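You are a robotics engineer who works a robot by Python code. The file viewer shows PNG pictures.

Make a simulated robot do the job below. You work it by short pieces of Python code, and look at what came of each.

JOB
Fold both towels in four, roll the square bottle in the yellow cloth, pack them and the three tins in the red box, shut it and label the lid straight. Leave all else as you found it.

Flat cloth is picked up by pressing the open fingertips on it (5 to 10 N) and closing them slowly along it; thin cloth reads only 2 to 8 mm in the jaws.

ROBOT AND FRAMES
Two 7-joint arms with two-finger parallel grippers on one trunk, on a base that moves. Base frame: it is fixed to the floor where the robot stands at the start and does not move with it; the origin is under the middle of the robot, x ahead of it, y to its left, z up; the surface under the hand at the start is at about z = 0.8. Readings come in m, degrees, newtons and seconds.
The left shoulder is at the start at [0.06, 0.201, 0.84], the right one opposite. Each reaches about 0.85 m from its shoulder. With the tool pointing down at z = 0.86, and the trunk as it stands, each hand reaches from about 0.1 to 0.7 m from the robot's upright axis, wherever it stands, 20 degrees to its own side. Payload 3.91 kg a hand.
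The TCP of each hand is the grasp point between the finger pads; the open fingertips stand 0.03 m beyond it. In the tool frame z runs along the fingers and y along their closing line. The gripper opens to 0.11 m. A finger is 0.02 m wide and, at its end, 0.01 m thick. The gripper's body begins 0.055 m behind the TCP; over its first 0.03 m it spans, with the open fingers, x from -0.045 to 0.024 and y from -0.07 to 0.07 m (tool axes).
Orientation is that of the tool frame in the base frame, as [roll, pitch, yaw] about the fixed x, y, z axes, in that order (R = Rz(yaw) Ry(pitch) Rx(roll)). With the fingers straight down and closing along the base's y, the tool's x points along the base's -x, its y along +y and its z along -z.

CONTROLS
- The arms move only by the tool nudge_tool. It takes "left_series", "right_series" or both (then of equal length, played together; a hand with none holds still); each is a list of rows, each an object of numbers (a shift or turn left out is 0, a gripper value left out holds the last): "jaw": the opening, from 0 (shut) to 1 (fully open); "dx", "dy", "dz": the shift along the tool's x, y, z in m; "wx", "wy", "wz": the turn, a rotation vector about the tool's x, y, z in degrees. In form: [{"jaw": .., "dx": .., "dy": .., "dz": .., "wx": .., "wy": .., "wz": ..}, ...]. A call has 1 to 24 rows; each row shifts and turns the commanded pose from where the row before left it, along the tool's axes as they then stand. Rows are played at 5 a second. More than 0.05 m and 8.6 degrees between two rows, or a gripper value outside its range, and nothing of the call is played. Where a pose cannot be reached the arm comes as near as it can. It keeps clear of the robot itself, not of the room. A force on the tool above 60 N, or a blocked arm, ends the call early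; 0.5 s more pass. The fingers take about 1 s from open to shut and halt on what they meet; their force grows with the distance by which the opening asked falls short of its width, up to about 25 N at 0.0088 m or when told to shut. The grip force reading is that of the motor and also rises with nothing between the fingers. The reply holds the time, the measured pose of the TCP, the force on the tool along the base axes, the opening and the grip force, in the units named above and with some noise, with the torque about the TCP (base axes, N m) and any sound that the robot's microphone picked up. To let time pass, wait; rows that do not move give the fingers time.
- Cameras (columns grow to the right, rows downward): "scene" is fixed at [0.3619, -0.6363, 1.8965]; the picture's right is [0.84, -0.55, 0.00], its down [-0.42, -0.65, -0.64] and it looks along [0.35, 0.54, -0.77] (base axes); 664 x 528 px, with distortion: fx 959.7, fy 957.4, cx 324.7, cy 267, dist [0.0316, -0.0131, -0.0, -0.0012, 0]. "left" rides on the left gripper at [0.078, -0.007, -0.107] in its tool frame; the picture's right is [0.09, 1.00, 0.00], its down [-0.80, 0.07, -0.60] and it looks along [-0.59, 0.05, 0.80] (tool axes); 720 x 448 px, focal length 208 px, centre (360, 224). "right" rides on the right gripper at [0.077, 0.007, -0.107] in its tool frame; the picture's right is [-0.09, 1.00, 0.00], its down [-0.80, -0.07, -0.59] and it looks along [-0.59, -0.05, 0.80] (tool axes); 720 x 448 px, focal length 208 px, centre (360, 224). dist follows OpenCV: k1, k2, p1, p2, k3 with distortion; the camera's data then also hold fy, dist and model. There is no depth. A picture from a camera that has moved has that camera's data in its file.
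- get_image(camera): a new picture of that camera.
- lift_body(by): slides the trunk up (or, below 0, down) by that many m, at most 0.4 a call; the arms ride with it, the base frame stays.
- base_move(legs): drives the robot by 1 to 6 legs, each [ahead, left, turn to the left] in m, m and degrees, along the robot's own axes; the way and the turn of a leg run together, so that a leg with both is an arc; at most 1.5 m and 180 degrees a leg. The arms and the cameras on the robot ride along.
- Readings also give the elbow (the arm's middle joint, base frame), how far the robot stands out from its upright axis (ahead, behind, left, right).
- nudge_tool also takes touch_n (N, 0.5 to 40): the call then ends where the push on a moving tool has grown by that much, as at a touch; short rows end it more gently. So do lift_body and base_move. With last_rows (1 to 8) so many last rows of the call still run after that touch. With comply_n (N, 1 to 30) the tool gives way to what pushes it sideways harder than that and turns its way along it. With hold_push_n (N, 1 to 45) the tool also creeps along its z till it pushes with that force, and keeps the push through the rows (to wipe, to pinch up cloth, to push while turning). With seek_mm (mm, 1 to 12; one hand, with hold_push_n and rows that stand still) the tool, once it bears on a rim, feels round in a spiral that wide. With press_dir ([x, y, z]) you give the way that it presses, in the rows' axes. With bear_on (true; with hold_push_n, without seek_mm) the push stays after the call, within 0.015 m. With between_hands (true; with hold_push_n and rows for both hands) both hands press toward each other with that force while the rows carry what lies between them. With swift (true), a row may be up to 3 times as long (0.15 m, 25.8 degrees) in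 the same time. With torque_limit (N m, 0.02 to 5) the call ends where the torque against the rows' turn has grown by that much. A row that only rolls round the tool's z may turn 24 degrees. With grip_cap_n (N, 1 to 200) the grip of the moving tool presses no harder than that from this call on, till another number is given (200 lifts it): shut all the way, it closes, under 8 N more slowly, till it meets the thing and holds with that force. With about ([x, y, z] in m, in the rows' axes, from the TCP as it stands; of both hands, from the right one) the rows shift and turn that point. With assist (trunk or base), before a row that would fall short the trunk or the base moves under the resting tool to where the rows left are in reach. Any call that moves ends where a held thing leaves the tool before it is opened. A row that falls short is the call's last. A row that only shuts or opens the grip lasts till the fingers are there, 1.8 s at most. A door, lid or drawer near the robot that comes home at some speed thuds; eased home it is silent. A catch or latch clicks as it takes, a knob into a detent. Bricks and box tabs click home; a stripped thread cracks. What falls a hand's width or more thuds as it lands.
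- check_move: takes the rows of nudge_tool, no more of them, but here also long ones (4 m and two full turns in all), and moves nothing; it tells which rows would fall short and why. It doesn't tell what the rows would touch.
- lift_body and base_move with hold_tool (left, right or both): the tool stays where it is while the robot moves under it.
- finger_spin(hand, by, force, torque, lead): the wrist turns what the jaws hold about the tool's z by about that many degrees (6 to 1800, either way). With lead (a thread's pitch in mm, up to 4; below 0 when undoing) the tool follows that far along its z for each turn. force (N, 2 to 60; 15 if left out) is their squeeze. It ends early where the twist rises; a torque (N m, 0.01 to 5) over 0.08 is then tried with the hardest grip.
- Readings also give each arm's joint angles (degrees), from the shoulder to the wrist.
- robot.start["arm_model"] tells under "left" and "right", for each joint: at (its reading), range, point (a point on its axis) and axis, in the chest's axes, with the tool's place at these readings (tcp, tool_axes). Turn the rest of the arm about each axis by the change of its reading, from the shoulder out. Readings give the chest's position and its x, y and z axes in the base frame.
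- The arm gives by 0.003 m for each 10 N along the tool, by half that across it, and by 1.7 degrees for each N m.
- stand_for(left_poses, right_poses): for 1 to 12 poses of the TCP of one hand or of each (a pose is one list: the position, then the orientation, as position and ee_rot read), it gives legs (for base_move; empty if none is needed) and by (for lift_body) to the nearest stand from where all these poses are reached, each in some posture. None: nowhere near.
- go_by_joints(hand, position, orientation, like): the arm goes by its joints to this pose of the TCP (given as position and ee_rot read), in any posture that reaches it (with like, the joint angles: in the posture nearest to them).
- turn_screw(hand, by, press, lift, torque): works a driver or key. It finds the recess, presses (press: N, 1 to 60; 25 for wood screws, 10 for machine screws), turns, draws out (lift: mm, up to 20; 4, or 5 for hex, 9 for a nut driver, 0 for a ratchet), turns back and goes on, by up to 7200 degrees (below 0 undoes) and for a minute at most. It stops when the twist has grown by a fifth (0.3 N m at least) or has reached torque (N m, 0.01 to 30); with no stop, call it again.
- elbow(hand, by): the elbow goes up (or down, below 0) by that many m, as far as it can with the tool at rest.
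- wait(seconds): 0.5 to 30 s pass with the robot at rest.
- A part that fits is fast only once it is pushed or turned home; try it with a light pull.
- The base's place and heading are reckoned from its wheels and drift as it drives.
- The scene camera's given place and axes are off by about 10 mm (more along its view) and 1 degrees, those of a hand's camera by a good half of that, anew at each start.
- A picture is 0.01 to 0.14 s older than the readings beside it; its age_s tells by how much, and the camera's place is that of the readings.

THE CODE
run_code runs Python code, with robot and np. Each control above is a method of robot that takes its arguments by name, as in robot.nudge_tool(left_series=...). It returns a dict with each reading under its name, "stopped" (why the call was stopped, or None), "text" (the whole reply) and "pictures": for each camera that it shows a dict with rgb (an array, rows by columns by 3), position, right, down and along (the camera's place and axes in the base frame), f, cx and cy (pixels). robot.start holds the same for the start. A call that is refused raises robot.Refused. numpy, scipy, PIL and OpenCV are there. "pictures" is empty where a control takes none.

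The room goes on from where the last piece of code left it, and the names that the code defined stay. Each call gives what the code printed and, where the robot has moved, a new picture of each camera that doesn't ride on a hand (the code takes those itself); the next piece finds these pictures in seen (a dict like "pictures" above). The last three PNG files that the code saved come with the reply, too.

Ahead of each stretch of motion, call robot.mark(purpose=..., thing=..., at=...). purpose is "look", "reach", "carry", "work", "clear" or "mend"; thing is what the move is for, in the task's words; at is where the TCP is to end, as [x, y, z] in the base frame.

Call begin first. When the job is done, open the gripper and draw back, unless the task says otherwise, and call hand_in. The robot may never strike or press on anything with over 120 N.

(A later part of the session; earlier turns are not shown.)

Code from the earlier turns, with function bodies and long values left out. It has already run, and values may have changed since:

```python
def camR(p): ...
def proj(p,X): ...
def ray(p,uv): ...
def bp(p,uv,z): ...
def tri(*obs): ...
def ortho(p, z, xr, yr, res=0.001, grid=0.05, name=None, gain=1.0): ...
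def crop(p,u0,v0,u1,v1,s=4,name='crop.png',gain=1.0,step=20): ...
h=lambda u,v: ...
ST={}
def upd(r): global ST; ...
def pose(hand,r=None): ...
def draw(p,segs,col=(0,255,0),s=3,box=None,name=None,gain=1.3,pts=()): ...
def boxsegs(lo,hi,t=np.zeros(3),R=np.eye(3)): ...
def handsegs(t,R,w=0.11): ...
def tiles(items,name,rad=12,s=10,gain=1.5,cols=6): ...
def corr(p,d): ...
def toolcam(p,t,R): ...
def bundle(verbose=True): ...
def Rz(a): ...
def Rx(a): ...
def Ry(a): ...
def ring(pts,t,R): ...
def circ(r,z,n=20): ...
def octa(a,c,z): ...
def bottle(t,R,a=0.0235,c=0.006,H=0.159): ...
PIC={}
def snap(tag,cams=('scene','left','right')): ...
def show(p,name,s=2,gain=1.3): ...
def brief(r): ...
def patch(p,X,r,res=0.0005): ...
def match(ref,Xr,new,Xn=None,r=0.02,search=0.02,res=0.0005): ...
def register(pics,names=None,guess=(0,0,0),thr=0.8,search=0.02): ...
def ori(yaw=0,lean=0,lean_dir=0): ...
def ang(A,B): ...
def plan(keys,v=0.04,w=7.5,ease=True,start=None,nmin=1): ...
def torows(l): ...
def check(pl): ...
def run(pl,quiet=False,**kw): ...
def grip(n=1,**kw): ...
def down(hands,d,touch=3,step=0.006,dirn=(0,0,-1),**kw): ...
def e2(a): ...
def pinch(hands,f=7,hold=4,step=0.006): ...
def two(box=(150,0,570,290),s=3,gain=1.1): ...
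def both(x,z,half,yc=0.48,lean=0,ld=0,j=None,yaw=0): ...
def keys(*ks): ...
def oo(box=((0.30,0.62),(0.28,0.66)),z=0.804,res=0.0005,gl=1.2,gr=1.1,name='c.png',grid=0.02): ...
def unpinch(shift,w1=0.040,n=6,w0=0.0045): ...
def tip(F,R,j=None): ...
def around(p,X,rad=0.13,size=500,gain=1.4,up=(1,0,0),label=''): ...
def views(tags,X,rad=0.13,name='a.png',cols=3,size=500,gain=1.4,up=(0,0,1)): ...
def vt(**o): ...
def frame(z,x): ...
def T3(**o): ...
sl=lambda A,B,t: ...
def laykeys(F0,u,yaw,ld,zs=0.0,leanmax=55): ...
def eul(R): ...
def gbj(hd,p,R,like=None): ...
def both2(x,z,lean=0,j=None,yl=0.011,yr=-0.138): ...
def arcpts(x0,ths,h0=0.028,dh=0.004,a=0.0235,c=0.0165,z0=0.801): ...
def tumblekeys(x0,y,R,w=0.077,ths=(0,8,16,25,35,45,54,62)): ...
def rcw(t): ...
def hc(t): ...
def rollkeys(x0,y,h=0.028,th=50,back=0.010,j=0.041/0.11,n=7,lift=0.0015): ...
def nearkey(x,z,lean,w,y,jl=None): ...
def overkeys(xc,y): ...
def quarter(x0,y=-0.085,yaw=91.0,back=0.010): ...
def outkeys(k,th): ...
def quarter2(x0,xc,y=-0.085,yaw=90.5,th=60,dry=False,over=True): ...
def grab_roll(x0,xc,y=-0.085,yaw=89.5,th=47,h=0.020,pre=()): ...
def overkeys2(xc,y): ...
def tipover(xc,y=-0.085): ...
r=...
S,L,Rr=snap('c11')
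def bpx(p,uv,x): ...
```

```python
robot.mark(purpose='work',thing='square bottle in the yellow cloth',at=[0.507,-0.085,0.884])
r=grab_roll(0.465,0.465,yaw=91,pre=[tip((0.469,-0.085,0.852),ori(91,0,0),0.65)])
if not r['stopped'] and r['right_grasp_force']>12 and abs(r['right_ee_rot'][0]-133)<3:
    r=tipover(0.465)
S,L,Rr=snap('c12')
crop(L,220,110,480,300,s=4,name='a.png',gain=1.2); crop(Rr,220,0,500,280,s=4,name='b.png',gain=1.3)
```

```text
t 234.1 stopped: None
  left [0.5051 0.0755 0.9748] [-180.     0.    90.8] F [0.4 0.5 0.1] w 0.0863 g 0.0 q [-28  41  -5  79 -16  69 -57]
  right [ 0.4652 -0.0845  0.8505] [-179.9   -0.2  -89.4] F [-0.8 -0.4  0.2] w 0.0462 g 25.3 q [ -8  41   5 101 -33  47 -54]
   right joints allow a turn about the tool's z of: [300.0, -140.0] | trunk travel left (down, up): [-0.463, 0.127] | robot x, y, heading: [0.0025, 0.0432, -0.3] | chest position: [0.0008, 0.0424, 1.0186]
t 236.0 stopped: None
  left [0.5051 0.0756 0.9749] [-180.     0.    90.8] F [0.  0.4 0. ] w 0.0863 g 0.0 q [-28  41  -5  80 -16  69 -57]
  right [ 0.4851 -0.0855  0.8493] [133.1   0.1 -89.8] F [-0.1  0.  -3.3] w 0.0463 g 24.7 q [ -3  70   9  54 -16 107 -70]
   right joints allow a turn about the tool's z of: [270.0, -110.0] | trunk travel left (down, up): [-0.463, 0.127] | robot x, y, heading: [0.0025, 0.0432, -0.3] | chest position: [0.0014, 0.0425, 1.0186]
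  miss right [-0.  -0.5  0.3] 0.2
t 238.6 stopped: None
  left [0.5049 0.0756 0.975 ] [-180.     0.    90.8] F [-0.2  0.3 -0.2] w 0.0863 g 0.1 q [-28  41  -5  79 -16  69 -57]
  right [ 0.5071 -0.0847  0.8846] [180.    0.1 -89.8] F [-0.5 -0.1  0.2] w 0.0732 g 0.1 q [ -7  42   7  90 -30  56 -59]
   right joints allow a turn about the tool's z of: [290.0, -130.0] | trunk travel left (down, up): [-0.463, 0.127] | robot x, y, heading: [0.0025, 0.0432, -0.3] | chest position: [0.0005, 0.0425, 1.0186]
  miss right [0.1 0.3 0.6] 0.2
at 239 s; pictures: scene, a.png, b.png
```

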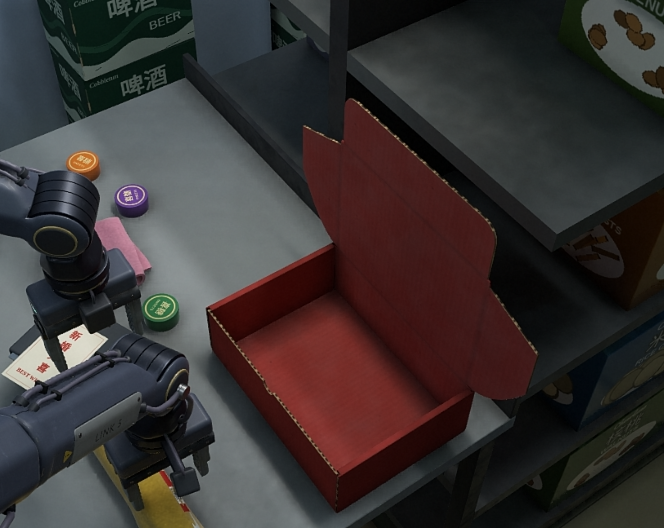

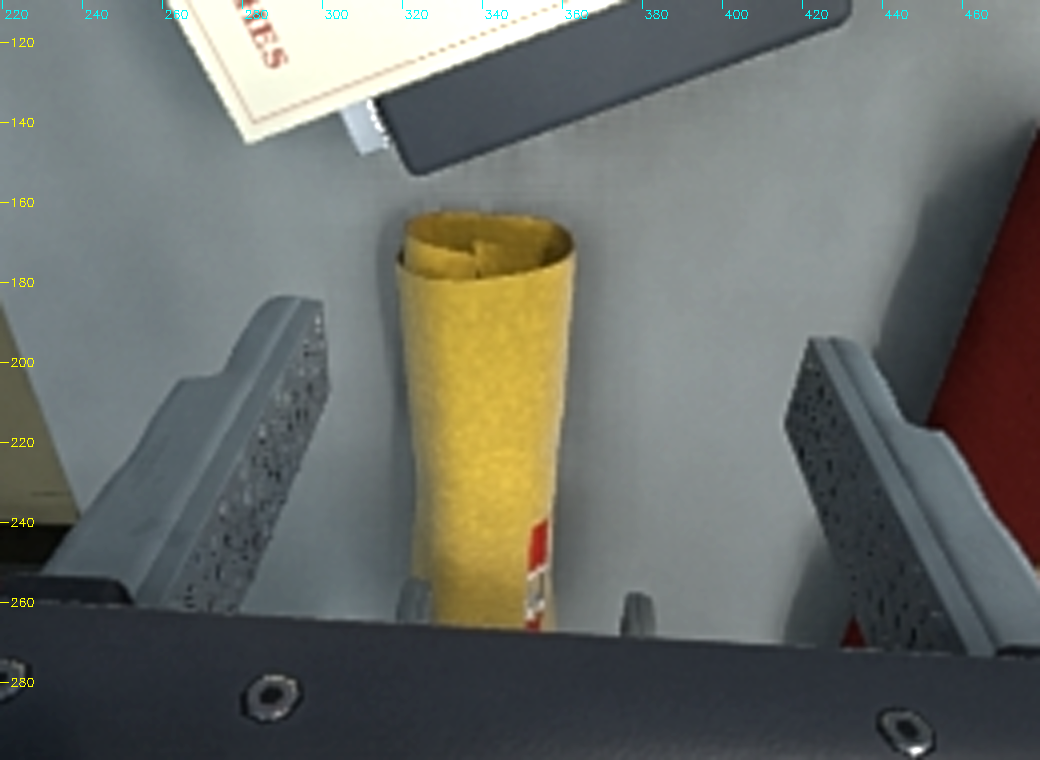

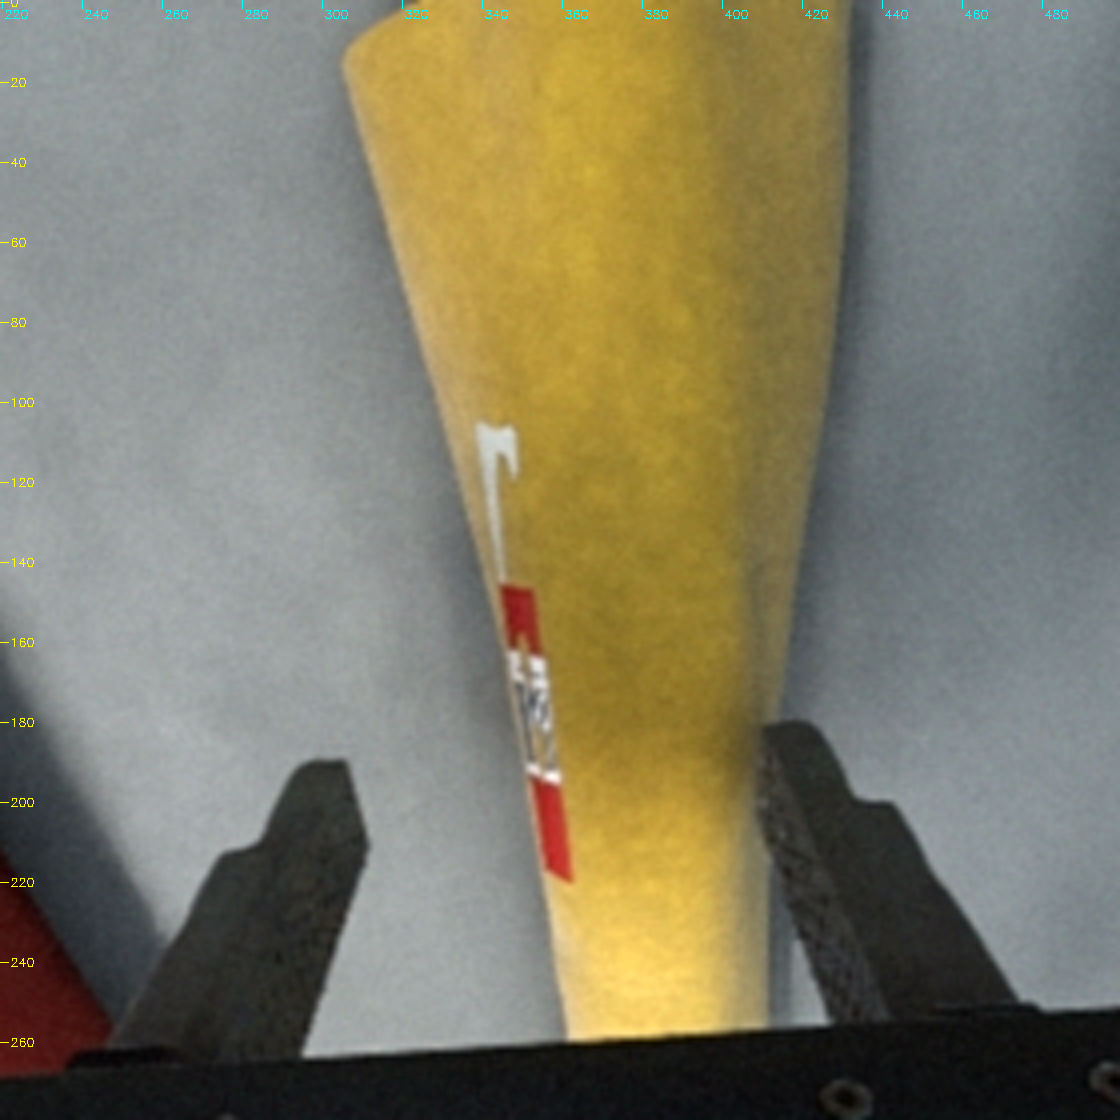

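```python
for uv in [(353,147),(345,146),(362,219),(343,106)]:
    print(uv,bp(Rr,np.array(uv,float),0.848))
print(tri((PIC['c0L'],np.array([245,148.])),(PIC['c0R'],np.array([467,176.])),(PIC['c9R'],np.array([459,156.]))))
print(tri((PIC['c0L'],np.array([223,40.])),(PIC['c0R'],np.array([452,234.])),(PIC['c9R'],np.array([444,227.]))))
am=robot.start['arm_model']
print(am['left'])
print({k:v for k,v in robot.start.items() if k not in('pictures','text','arm_model')})
```

```text
(353, 147) [ 0.5078 -0.1179  0.848 ]
(345, 146) [ 0.513 -0.119  0.848]
(362, 219) [ 0.5067 -0.0588  0.848 ]
(343, 106) [ 0.5112 -0.1421  0.848 ]
(array([ 0.1758, -0.037 ,  0.811 ]), [array([-0.4,  0.1]), array([ 0. , -0.1]), array([-0.4,  0.2])])
(array([0.1798, 0.1005, 0.8112]), [array([-0.6, -0.1]), array([-0. , -0.2]), array([-0.3,  0.2])])
{'at': [-20.28, 33.42, -2.38, 51.91, -18.03, 100.59, 15.81], 'range': [[-129.0, 129.0], [-84.0, 118.0], [-147.0, 147.0], [2.0, 152.0], [-164.0, 164.0], [-115.0, 115.0], [-172.0, 172.0]], 'point': [[0.0587, 0.1463, -0.1509], [0.0584, 0.2015, 0.0003], [0.1107, 0.2124, 0.0865], [0.2325, 0.2377, 0.2878], [0.3269, 0.211, 0.3064], [0.5275, 0.1542, 0.3459], [0.5277, 0.1542, 0.2759]], 'axis': [[-0.0017, 0.343, 0.9393], [0.3472, 0.8811, -0.3211], [-0.5151, -0.107, -0.8505], [0.3144, 0.8995, -0.3035], [-0.9454, 0.2675, -0.1865], [0.2721, 0.9623, 0.0005], [-0.0027, 0.0002, 1.0]], 'slides': [False, False, False, False, False, False, False], 'tcp': [0.528, 0.1542, 0.1409], 'tool_axes': [[-1.0, -0.0003, -0.0027], [-0.0002, 1.0, -0.0002], [0.0027, -0.0002, -1.0]]}
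{'stopped': None, 'time': 0.0, 'left_position': [0.5317, 0.1539, 0.9789], 'left_ee_rot': [180.0, -0.1, 180.0], 'left_force': [0.0, 0.0, 0.0], 'left_ft_torque': [0.0, 0.0, 0.0], 'left_grip_width': 0.11, 'left_grasp_force': 0.1, 'left_joint angles': [-20.3, 33.4, -2.4, 51.9, -18.0, 100.6, 15.8], 'left_elbow': [0.235, 0.238, 1.127], 'right_position': [0.4113, -0.1719, 0.9424], 'right_ee_rot': [180.0, -0.1, 180.0], 'right_force': [0.0, 0.0, 0.0], 'right_ft_torque': [0.0, 0.0, 0.0], 'right_grip_width': 0.11, 'right_grasp_force': 0.1, 'right_joint angles': [-17.1, 11.4, 4.6, 88.3, -19.5, 88.1, 23.6], 'right_elbow': [0.124, -0.297, 1.158], 'trunk travel left (down, up)': [-0.284, 0.306], 'robot x, y, heading': [0.0041, -0.0002, -0.3], 'stands out': [0.58, 0.29, 0.31, 0.37], 'chest position': [0.0016, -0.0001, 0.8401], 'chest axes': [[1.0, 0.0, -0.0019], [0.0, 1.0, 0.0001], [0.0019, -0.0001, 1.0]]}
at 239 s; pictures: none, as the robot has not moved
```

```python
im=crop(S,340,400,664,528,s=4,name='s.png',gain=3.0)
# find pictures that see the floor under the table
cands=[]
def visible(p,X):
    uv=proj(p,X)
    if np.isnan(uv).any() or not(0<uv[0]<p['rgb'].shape[1] and 0<uv[1]<(255 if p['rgb'].shape[1]==720 else 528)): return False
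    c=p['position']
    for z in (0.80,0.75):
        t=(z-c[2])/(X[2]-c[2]); q=c+t*(X-c)
        if 0.29<q[0]<0.9 and -0.225<q[1]<0.635: return False
    return True
for X in [np.array([0.40,0.1,0.05]),np.array([0.40,-0.1,0.05]),np.array([0.40,0.3,0.05]),np.array([0.34,0.1,0.05]),np.array([0.34,-0.2,0.2]),np.array([0.45,-0.2,0.2]),np.array([0.45,0.6,0.2])]:
    print(X,[k for k,p in PIC.items() if visible(p,X)])
for k,p in PIC.items():
    if k[-1]!='S' and (p['position'][0]<0.33 or p['position'][1]<-0.22 or p['position'][1]>0.63): print(k,p['position'].round(3),p['along'].round(2))
```

```text
[0.4  0.1  0.05] ['IR', 'MR']
[ 0.4  -0.1   0.05] ['IR']
[0.4  0.3  0.05] ['CL', 'DL', 'EL', 'FL', 'GL', 'HL', 'IL', 'IR', 'JL', 'MR', 'NR']
[0.34 0.1  0.05] ['IR']
[ 0.34 -0.2   0.2 ] ['IR']
[ 0.45 -0.2   0.2 ] []
[0.45 0.6  0.2 ] ['iL', 'jL', 'kL', 'lL', 'CL', 'DL', 'EL', 'FL', 'GL', 'HL', 'IL', 'JL']
cR [0.323 0.313 0.915] [ 1.   -0.   -0.02]
hL [0.356 0.65  1.199] [ 0.05 -0.6  -0.8 ]
iL [0.51  0.655 1.014] [ 0.04 -0.59 -0.81]
jL [0.41  0.663 0.951] [ 0.04 -0.59 -0.81]
kL [0.416 0.663 0.94 ] [ 0.04 -0.59 -0.81]
lL [0.398 0.663 0.939] [ 0.04 -0.59 -0.8 ]
oR [0.289 0.159 1.06 ] [ 0.55  0.57 -0.61]
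pR [0.289 0.16  1.061] [ 0.55  0.57 -0.61]
r0R [0.289 0.16  1.061] [ 0.55  0.57 -0.61]
rR [0.289 0.16  1.061] [ 0.55  0.57 -0.61]
sR [0.289 0.16  1.061] [ 0.55  0.57 -0.61]
tR [0.289 0.16  1.061] [ 0.55  0.57 -0.61]
uR [0.309 0.17  0.944] [0.69 0.62 0.38]
vR [0.309 0.17  0.944] [0.69 0.62 0.38]
BL [0.313 0.54  0.964] [ 0.13  0.42 -0.9 ]
CL [0.421 0.795 1.065] [-0.08 -0.74 -0.67]
DL [0.421 0.795 1.065] [-0.08 -0.74 -0.67]
EL [0.421 0.795 1.065] [-0.08 -0.74 -0.67]
ER [0.322 0.546 1.065] [ 0.6   0.03 -0.8 ]
FL [0.421 0.794 1.065] [-0.08 -0.74 -0.67]
GL [0.421 0.794 1.065] [-0.08 -0.74 -0.67]
HL [0.421 0.795 1.065] [-0.08 -0.74 -0.67]
IL [0.421 0.795 1.065] [-0.08 -0.74 -0.67]
IR [0.238 0.479 0.951] [ 0.6  0.  -0.8]
JL [0.42  0.795 1.065] [-0.08 -0.74 -0.67]
KL [0.364 0.726 0.85 ] [ 0.14 -0.98  0.11]
ML [0.421 0.641 0.859] [ 0.13 -0.98 -0.14]
MR [0.256 0.43  0.93 ] [ 0.57  0.51 -0.64]
NL [0.421 0.641 0.86 ] [ 0.13 -0.98 -0.15]
NR [0.258 0.458 0.923] [ 0.57  0.5  -0.65]
OR [0.318 0.244 1.097] [ 0.49  0.45 -0.75]
PR [ 0.315 -0.106  1.097] [ 0.49  0.45 -0.75]
SL [0.326 0.088 0.98 ] [ 0.06 -0.6  -0.8 ]
SR [ 0.329 -0.213  0.982] [ 0.04  0.6  -0.8 ]
at 239 s; pictures: s.png
```

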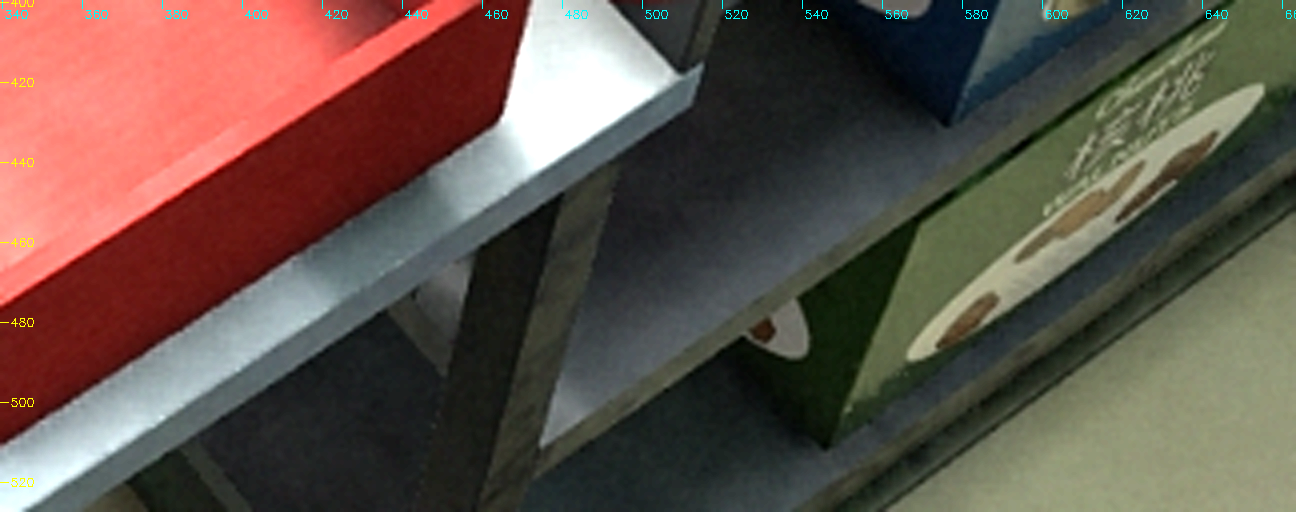

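```python
segs=boxsegs((0.16-0.23,0.115-0.235,0.0),(0.16+0.23,0.115+0.235,0.25))
draw(PIC['IR'],segs,s=2,name='a.png',gain=2.0); draw(PIC['IL'],segs,s=2,name='b.png',gain=2.0); draw(PIC['KL'],segs,s=2,name='c.png',gain=2.0)
```

```text
at 239 s; pictures: a.png, b.png, c.png
```

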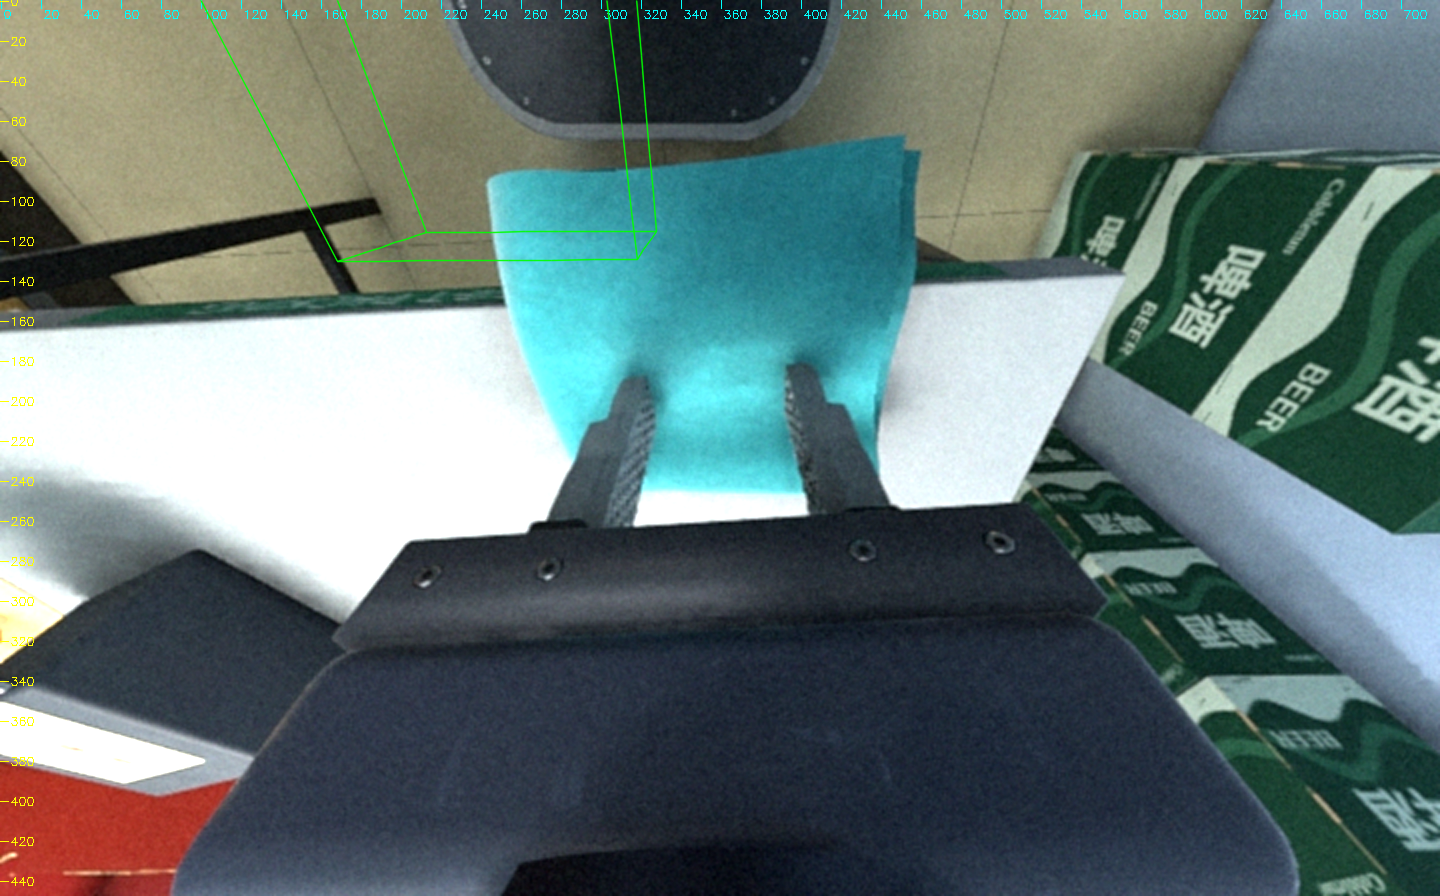

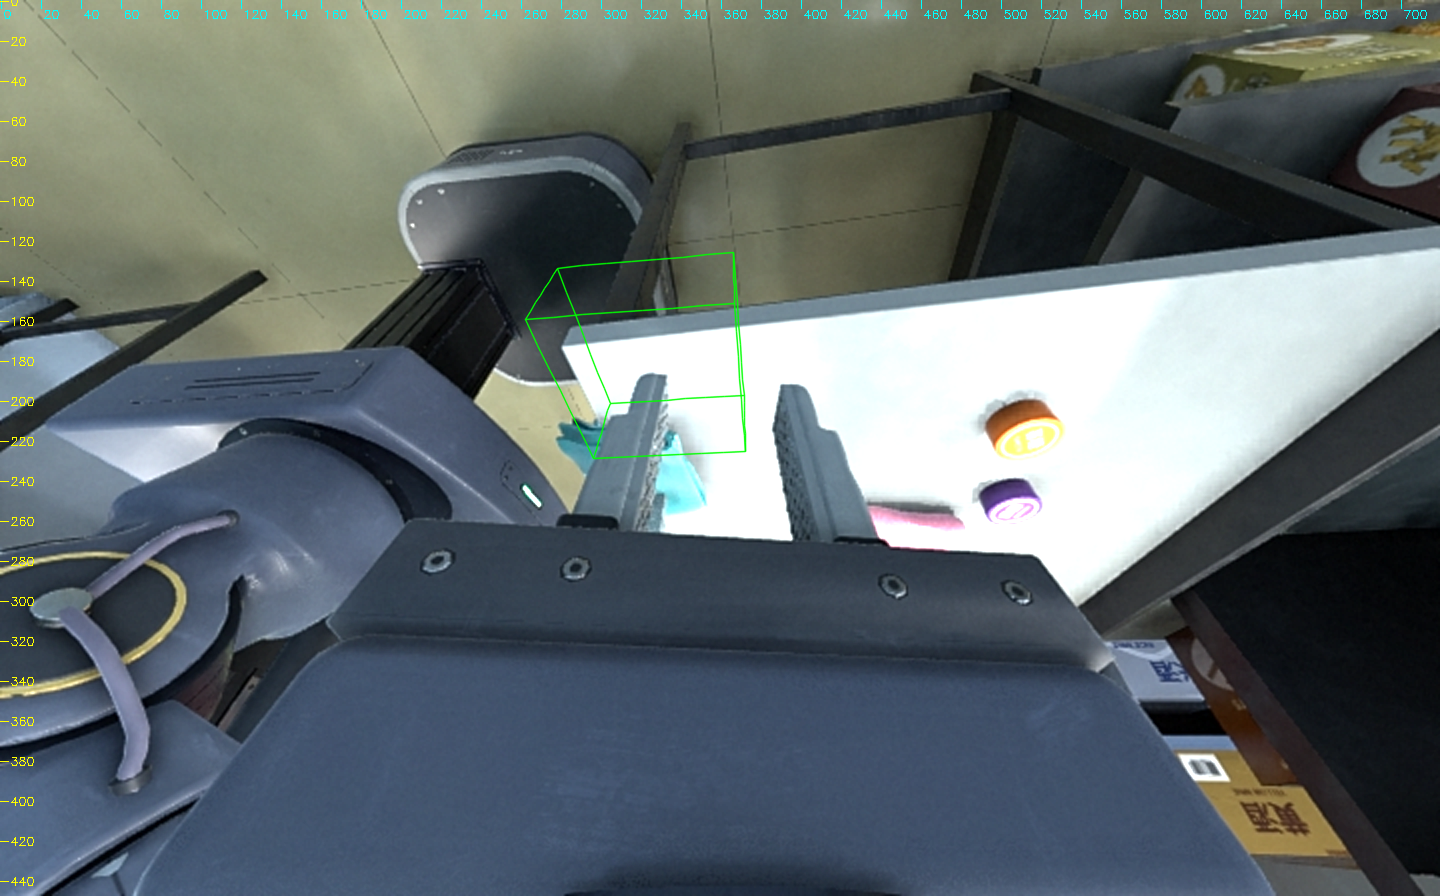

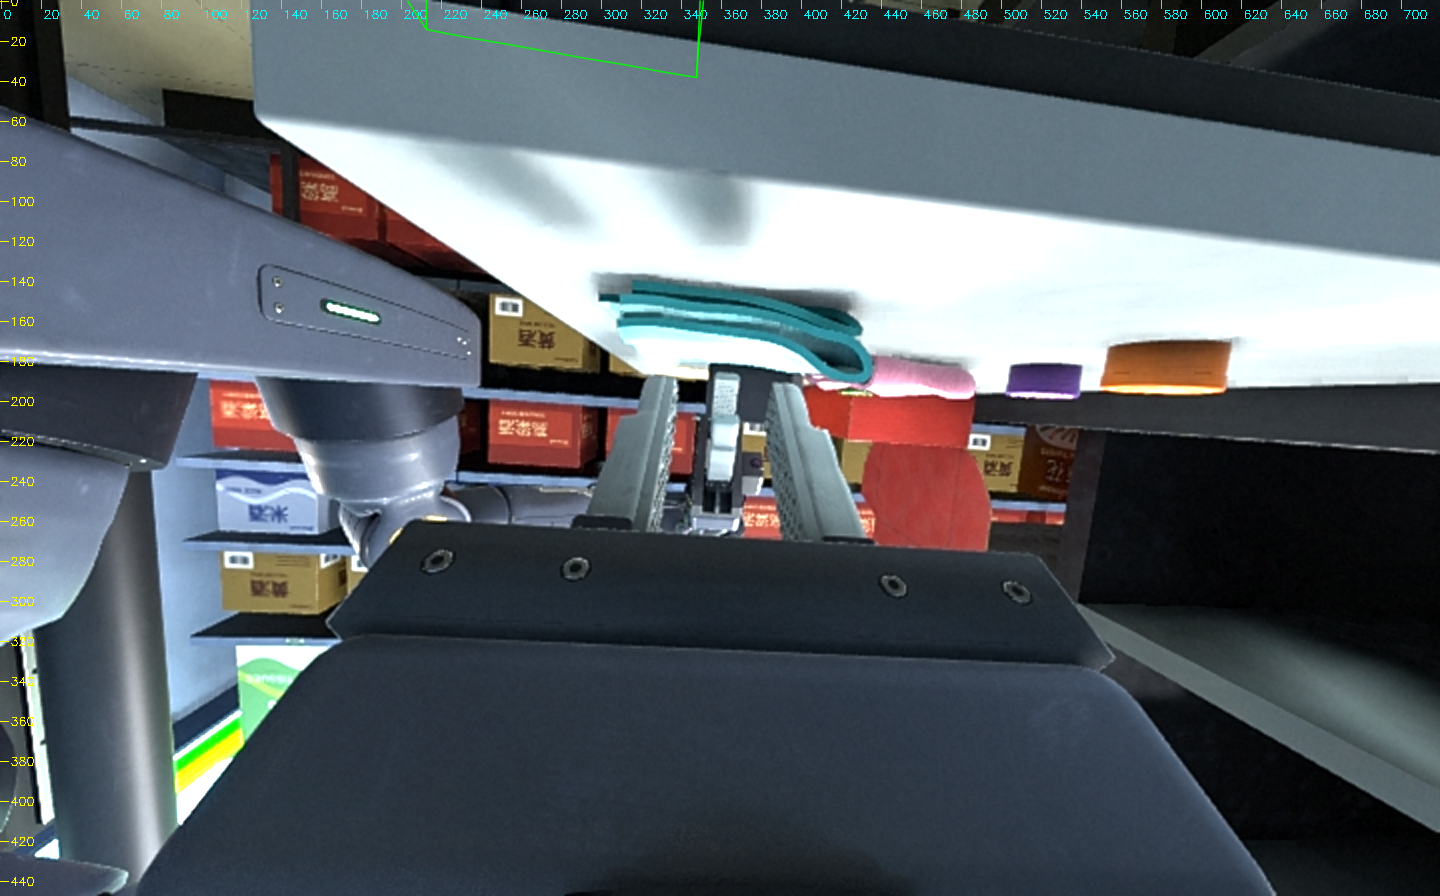

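```python
print(bp(PIC['IR'],np.array([189,104.]),0.0))
robot.mark(purpose='reach',thing='pink towel',at=[0.585,0.33,0.96])
r=upd(robot.lift_body(by=0.11)); brief(r)
r=upd(robot.base_move(legs=[[0.157,0.073,0.3]])); brief(r)
S,L,Rr=snap('p0')
show(L,'a.png',s=2,gain=1.1); show(Rr,'b.png',s=2,gain=1.2)
```

```text
[ 0.3488 -0.1965 -0.    ]
t 240.9 stopped: None
  left [0.5056 0.0759 1.0843] [-179.9    0.    90.8] F [0.1 0.4 0.1] w 0.0863 g 0.0 q [-28  41  -5  79 -16  69 -57]
  right [ 0.5078 -0.0854  0.993 ] [179.8   0.1 -89.8] F [-0.3  0.   0.3] w 0.0732 g 0.0 q [ -8  42   6  90 -29  56 -60]
   trunk travel left (down, up): [-0.573, 0.017] | robot x, y, heading: [0.0025, 0.0432, -0.3] | chest position: [0.0012, 0.0425, 1.1287]
t 242.7 stopped: None
  left [0.6592 0.1509 1.084 ] [-179.9    0.    91. ] F [0.1 0.4 0.4] w 0.0863 g 0.1 q [-28  41  -5  79 -16  69 -57]
  right [ 0.6621 -0.0099  0.9931] [179.8   0.1 -89.5] F [-0.1  0.1  0.2] w 0.0732 g 0.1 q [ -8  42   6  90 -29  56 -60]
   trunk travel left (down, up): [-0.573, 0.017] | robot x, y, heading: [0.152, 0.116, -0.4] | chest position: [0.1551, 0.1155, 1.1286]
at 243 s; pictures: scene, a.png, b.png
```

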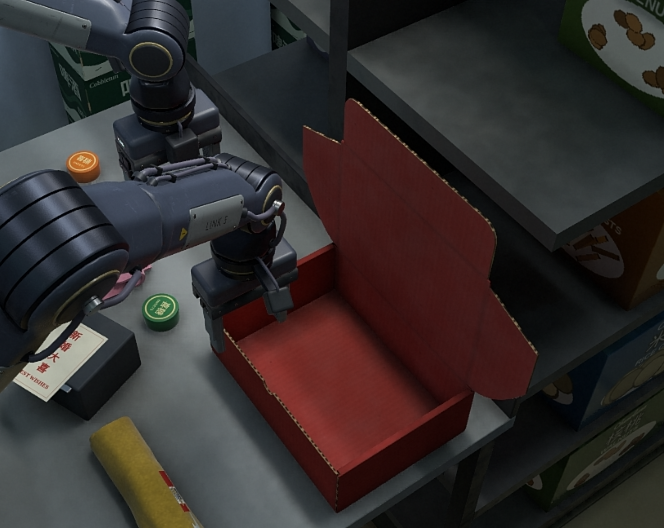

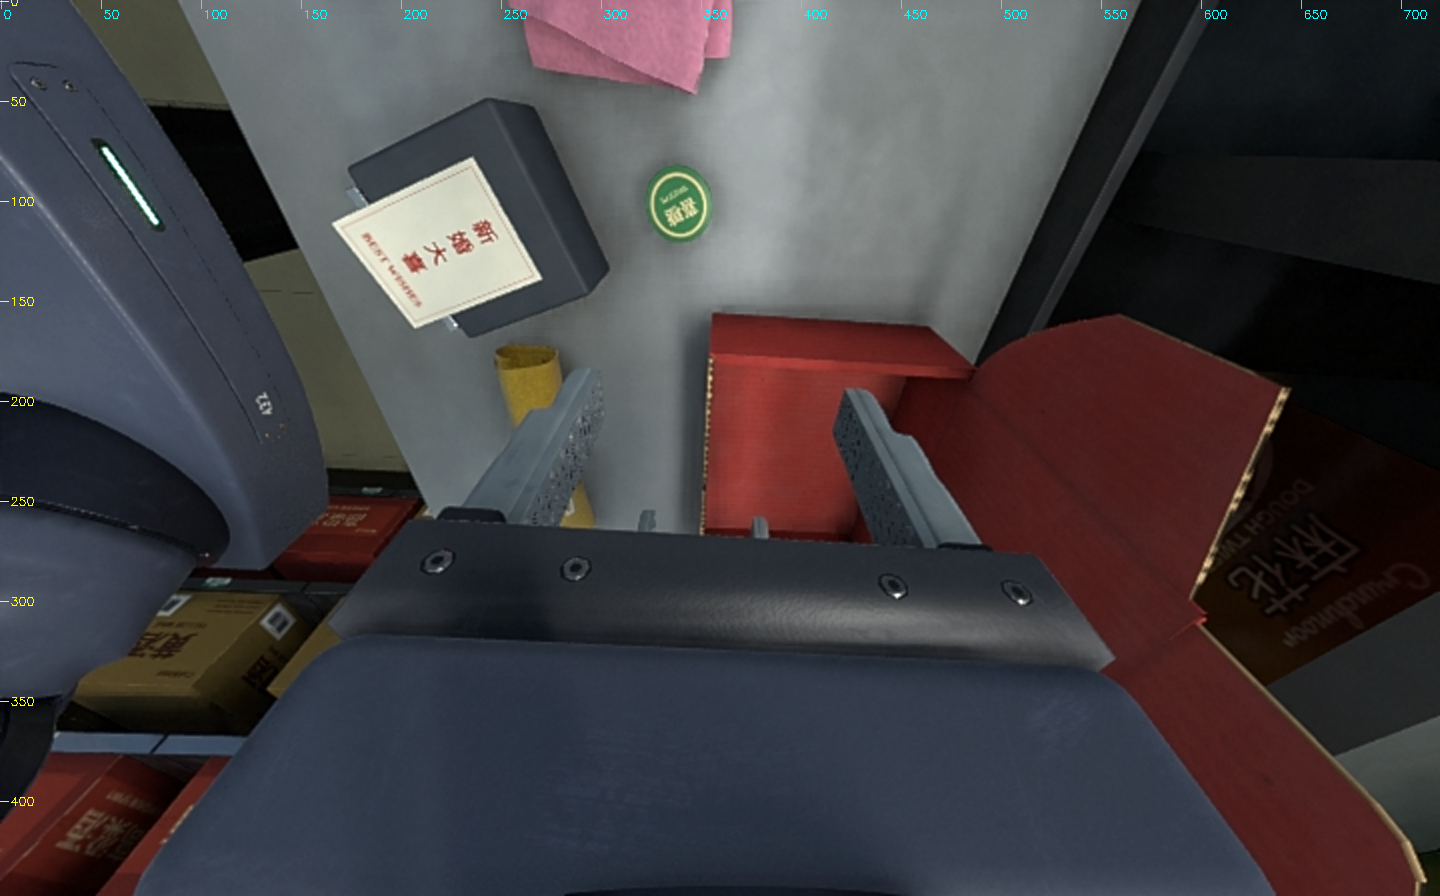

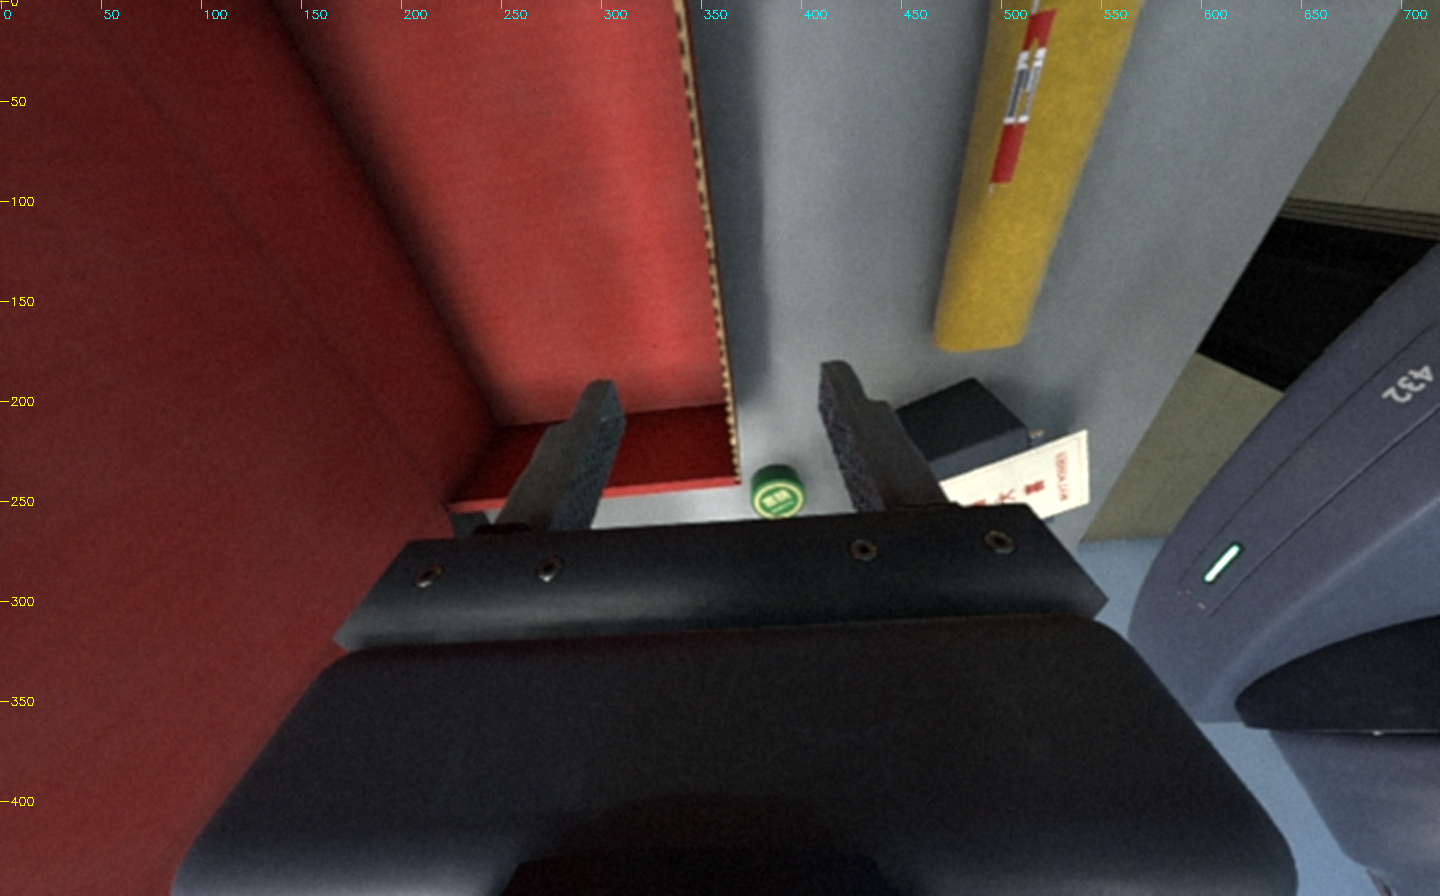

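```python
r=upd(robot.wait(seconds=0.5)) if False else None
odo=register([L,Rr],guess=(-0.0016,-0.0002,-0.34))
crop(L,330,140,660,330,s=4,name='a.png',gain=1.5); crop(Rr,200,170,400,270,s=6,name='b.png',gain=1.8); crop(S,280,80,560,430,s=4,name='s.png',gain=1.8)
```

```text
green [-1.9943 -3.9198] 0.92
green [-1.9943  1.0802] 0.9
lab1 [-0.8772 -3.1777] 1.0
lab2 [-1.292  -2.8662] 1.0
lab2 [-19.792  -10.3662] 0.97
lab3 [-2.574  -3.2531] 0.98
lab3 [-3.574   0.2469] 0.97
yel [  2.7485 -12.4297] 0.75
yel [ -0.2515 -10.4297] 0.76
labc [-2.2256 -2.9654] 0.96
labc [ 9.2744 17.0346] 0.13
yelNR [ 17.2877 -22.2497] 0.18
yelNL [-8.7862 -2.2062] 0.15
yelNL [ 0.2138 -8.2062] 0.11
world->told [-0.0032  0.0003 -0.3683] rms 4.794076687292755
at 243 s; pictures: a.png, b.png, s.png
```

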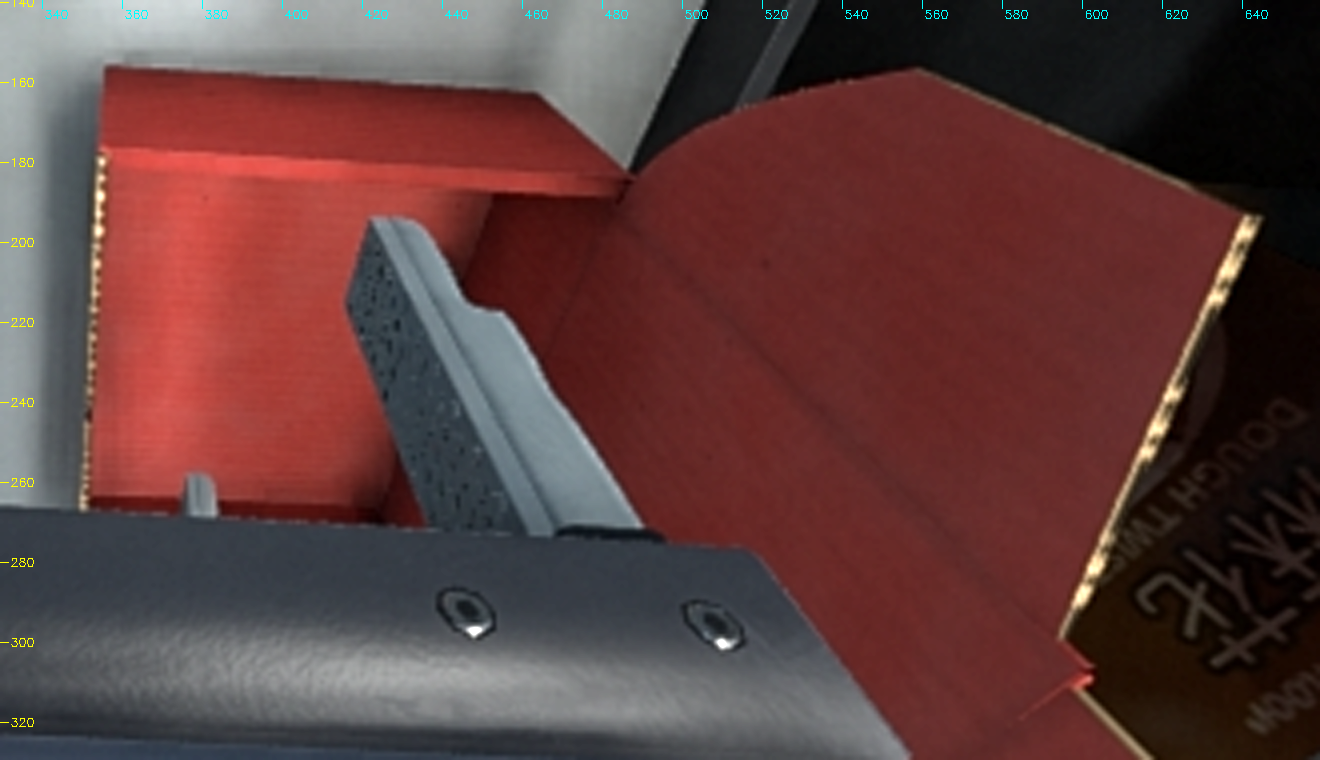

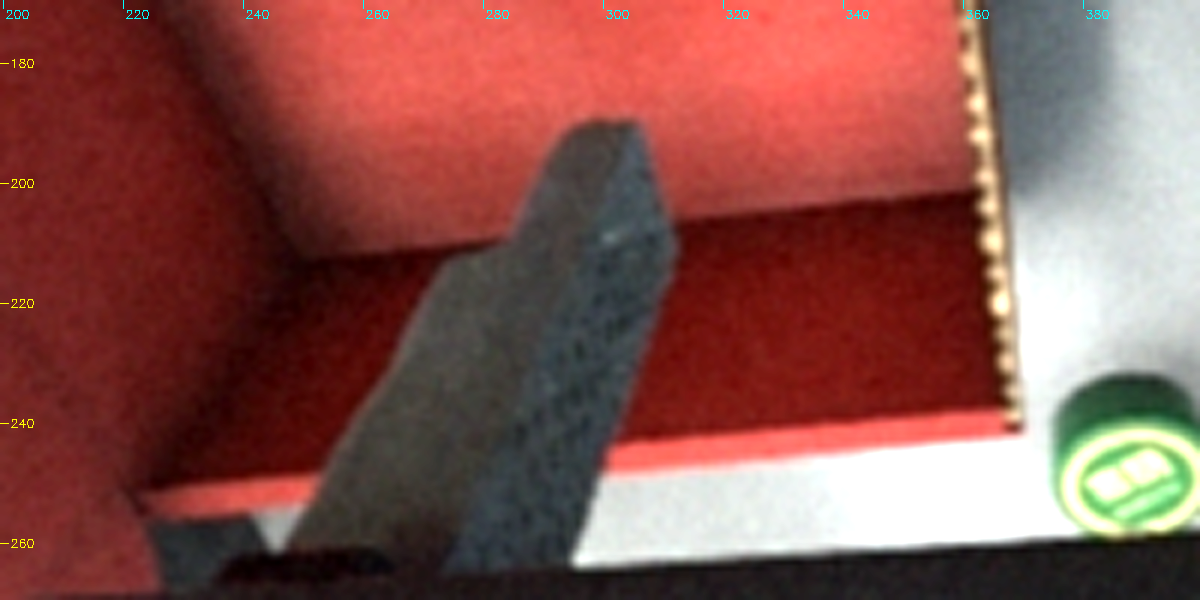

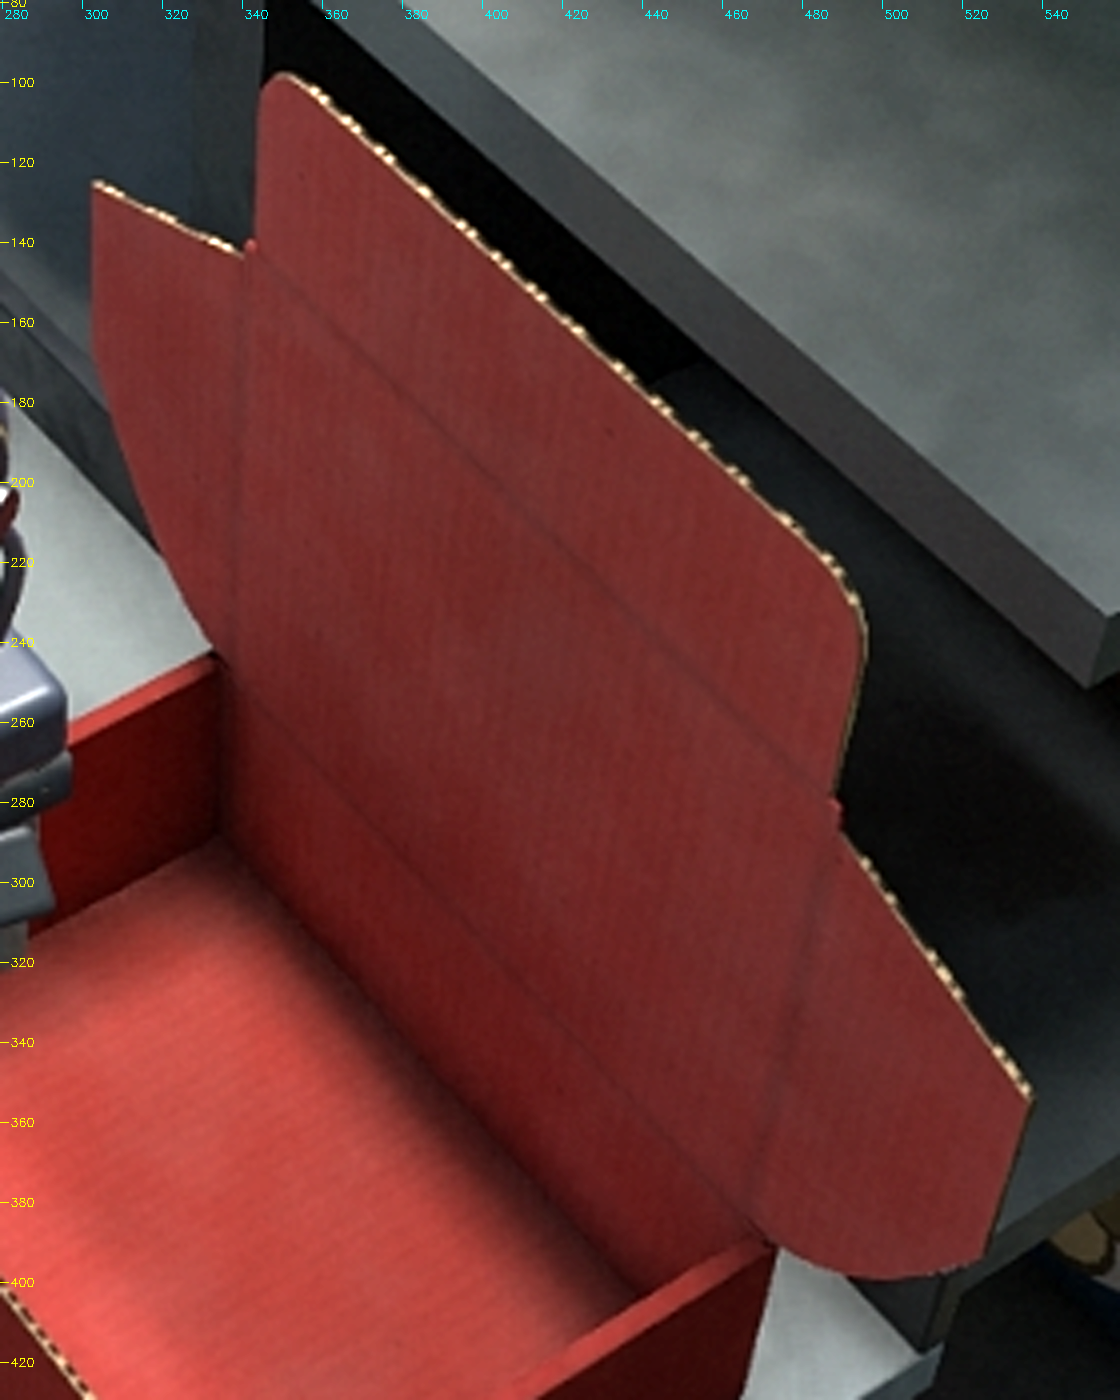

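```python
ODO=np.array([-0.0028,0.0002,-0.36])
def toldS(p,odo=None):
    odo=ODO if odo is None else odo
    q=dict(p); R=Rz(odo[2]); q['position']=R@p['position']+[odo[0],odo[1],0]
    for k in('right','down','along'): q[k]=R@p[k]
    return q
St=toldS(S); St12=toldS(PIC['c12S'])
def t3(name,*obs):
    X,e=tri(*[(p,np.array(uv,float)) for p,uv in obs]); print(name,X.round(4),[list(v) for v in e]); return X
t3('FL outer top',(L,(353.8,176)),(Rr,(369.7,241.5)),(St12,(205.8,308.5)))
t3('BL outer top',(L,(487,183.5)),(Rr,(224,256)),(St,(331,242.5)))
t3('BL inner top',(L,(484,188.5)),(Rr,(223,251.5)),(St,(334.5,245.5)))
t3('BL floor',(Rr,(248,213)),(St,(334.5,287)))
t3('wingL tip',(L,(640,193.5)),(St,(302.5,127)))
t3('wingL knee',(L,(558,157)),(St,(303,167)))
t3('wingL root top',(L,(594.5,299)),(St,(340,144.5)))
t3('lid TL',(L,(602,307)),(St,(341.5,141)))
for n,uv in [('FR top outer',(337,476)),('FR bottom',(337,511.5)),('BR top outer',(474,391.5)),('BR bottom',(465,429)),('FL bottom',(212,350))]:
    print(n,bp(St12,np.array(uv,float),0.891 if 'top' in n else 0.80))
print('BR inner top',bp(St,np.array((468,387.5)),0.891))
print('FL bottom L',bp(L,np.array((356,156.)),0.80),bp(L,np.array((464,162.5)),0.80))
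crop(PIC['c12S'],190,280,480,520,s=4,name='s.png',gain=1.8)
```

```text
FL outer top [0.656  0.0986 0.892 ] [[np.float64(0.7), np.float64(0.2)], [np.float64(0.5), np.float64(-1.2)], [np.float64(-0.7), np.float64(-1.0)]]
BL outer top [0.8589 0.1076 0.8929] [[np.float64(-0.0), np.float64(0.3)], [np.float64(0.6), np.float64(-1.1)], [np.float64(-0.2), np.float64(-1.2)]]
BL inner top [0.8582 0.0996 0.8929] [[np.float64(0.2), np.float64(-0.0)], [np.float64(-0.7), np.float64(-0.8)], [np.float64(-0.9), np.float64(-0.4)]]
BL floor [0.8589 0.0959 0.8051] [[np.float64(0.0), np.float64(-0.6)], [np.float64(-0.2), np.float64(-0.6)]]
wingL tip [0.8568 0.1766 1.0534] [[np.float64(-0.8), np.float64(-0.0)], [np.float64(0.1), np.float64(-0.2)]]
wingL knee [0.8569 0.1777 0.9786] [[np.float64(1.5), np.float64(0.0)], [np.float64(-0.4), np.float64(0.8)]]
wingL root top [0.8604 0.0948 1.084 ] [[np.float64(0.1), np.float64(0.0)], [np.float64(-0.0), np.float64(0.1)]]
lid TL [0.8616 0.0935 1.0903] [[np.float64(-0.0), np.float64(-0.0)], [np.float64(0.0), np.float64(-0.0)]]
FR top outer [ 0.6679 -0.1989  0.891 ]
FR bottom [ 0.6696 -0.1998  0.8   ]
BR top outer [ 0.8735 -0.1933  0.891 ]
BR bottom [ 0.874  -0.1926  0.8   ]
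FL bottom [0.656  0.0947 0.8   ]
BR inner top [ 0.8709 -0.1847  0.891 ]
FL bottom L [0.6567 0.0987 0.8   ] [0.8611 0.1074 0.8   ]
at 243 s; pictures: s.png
```

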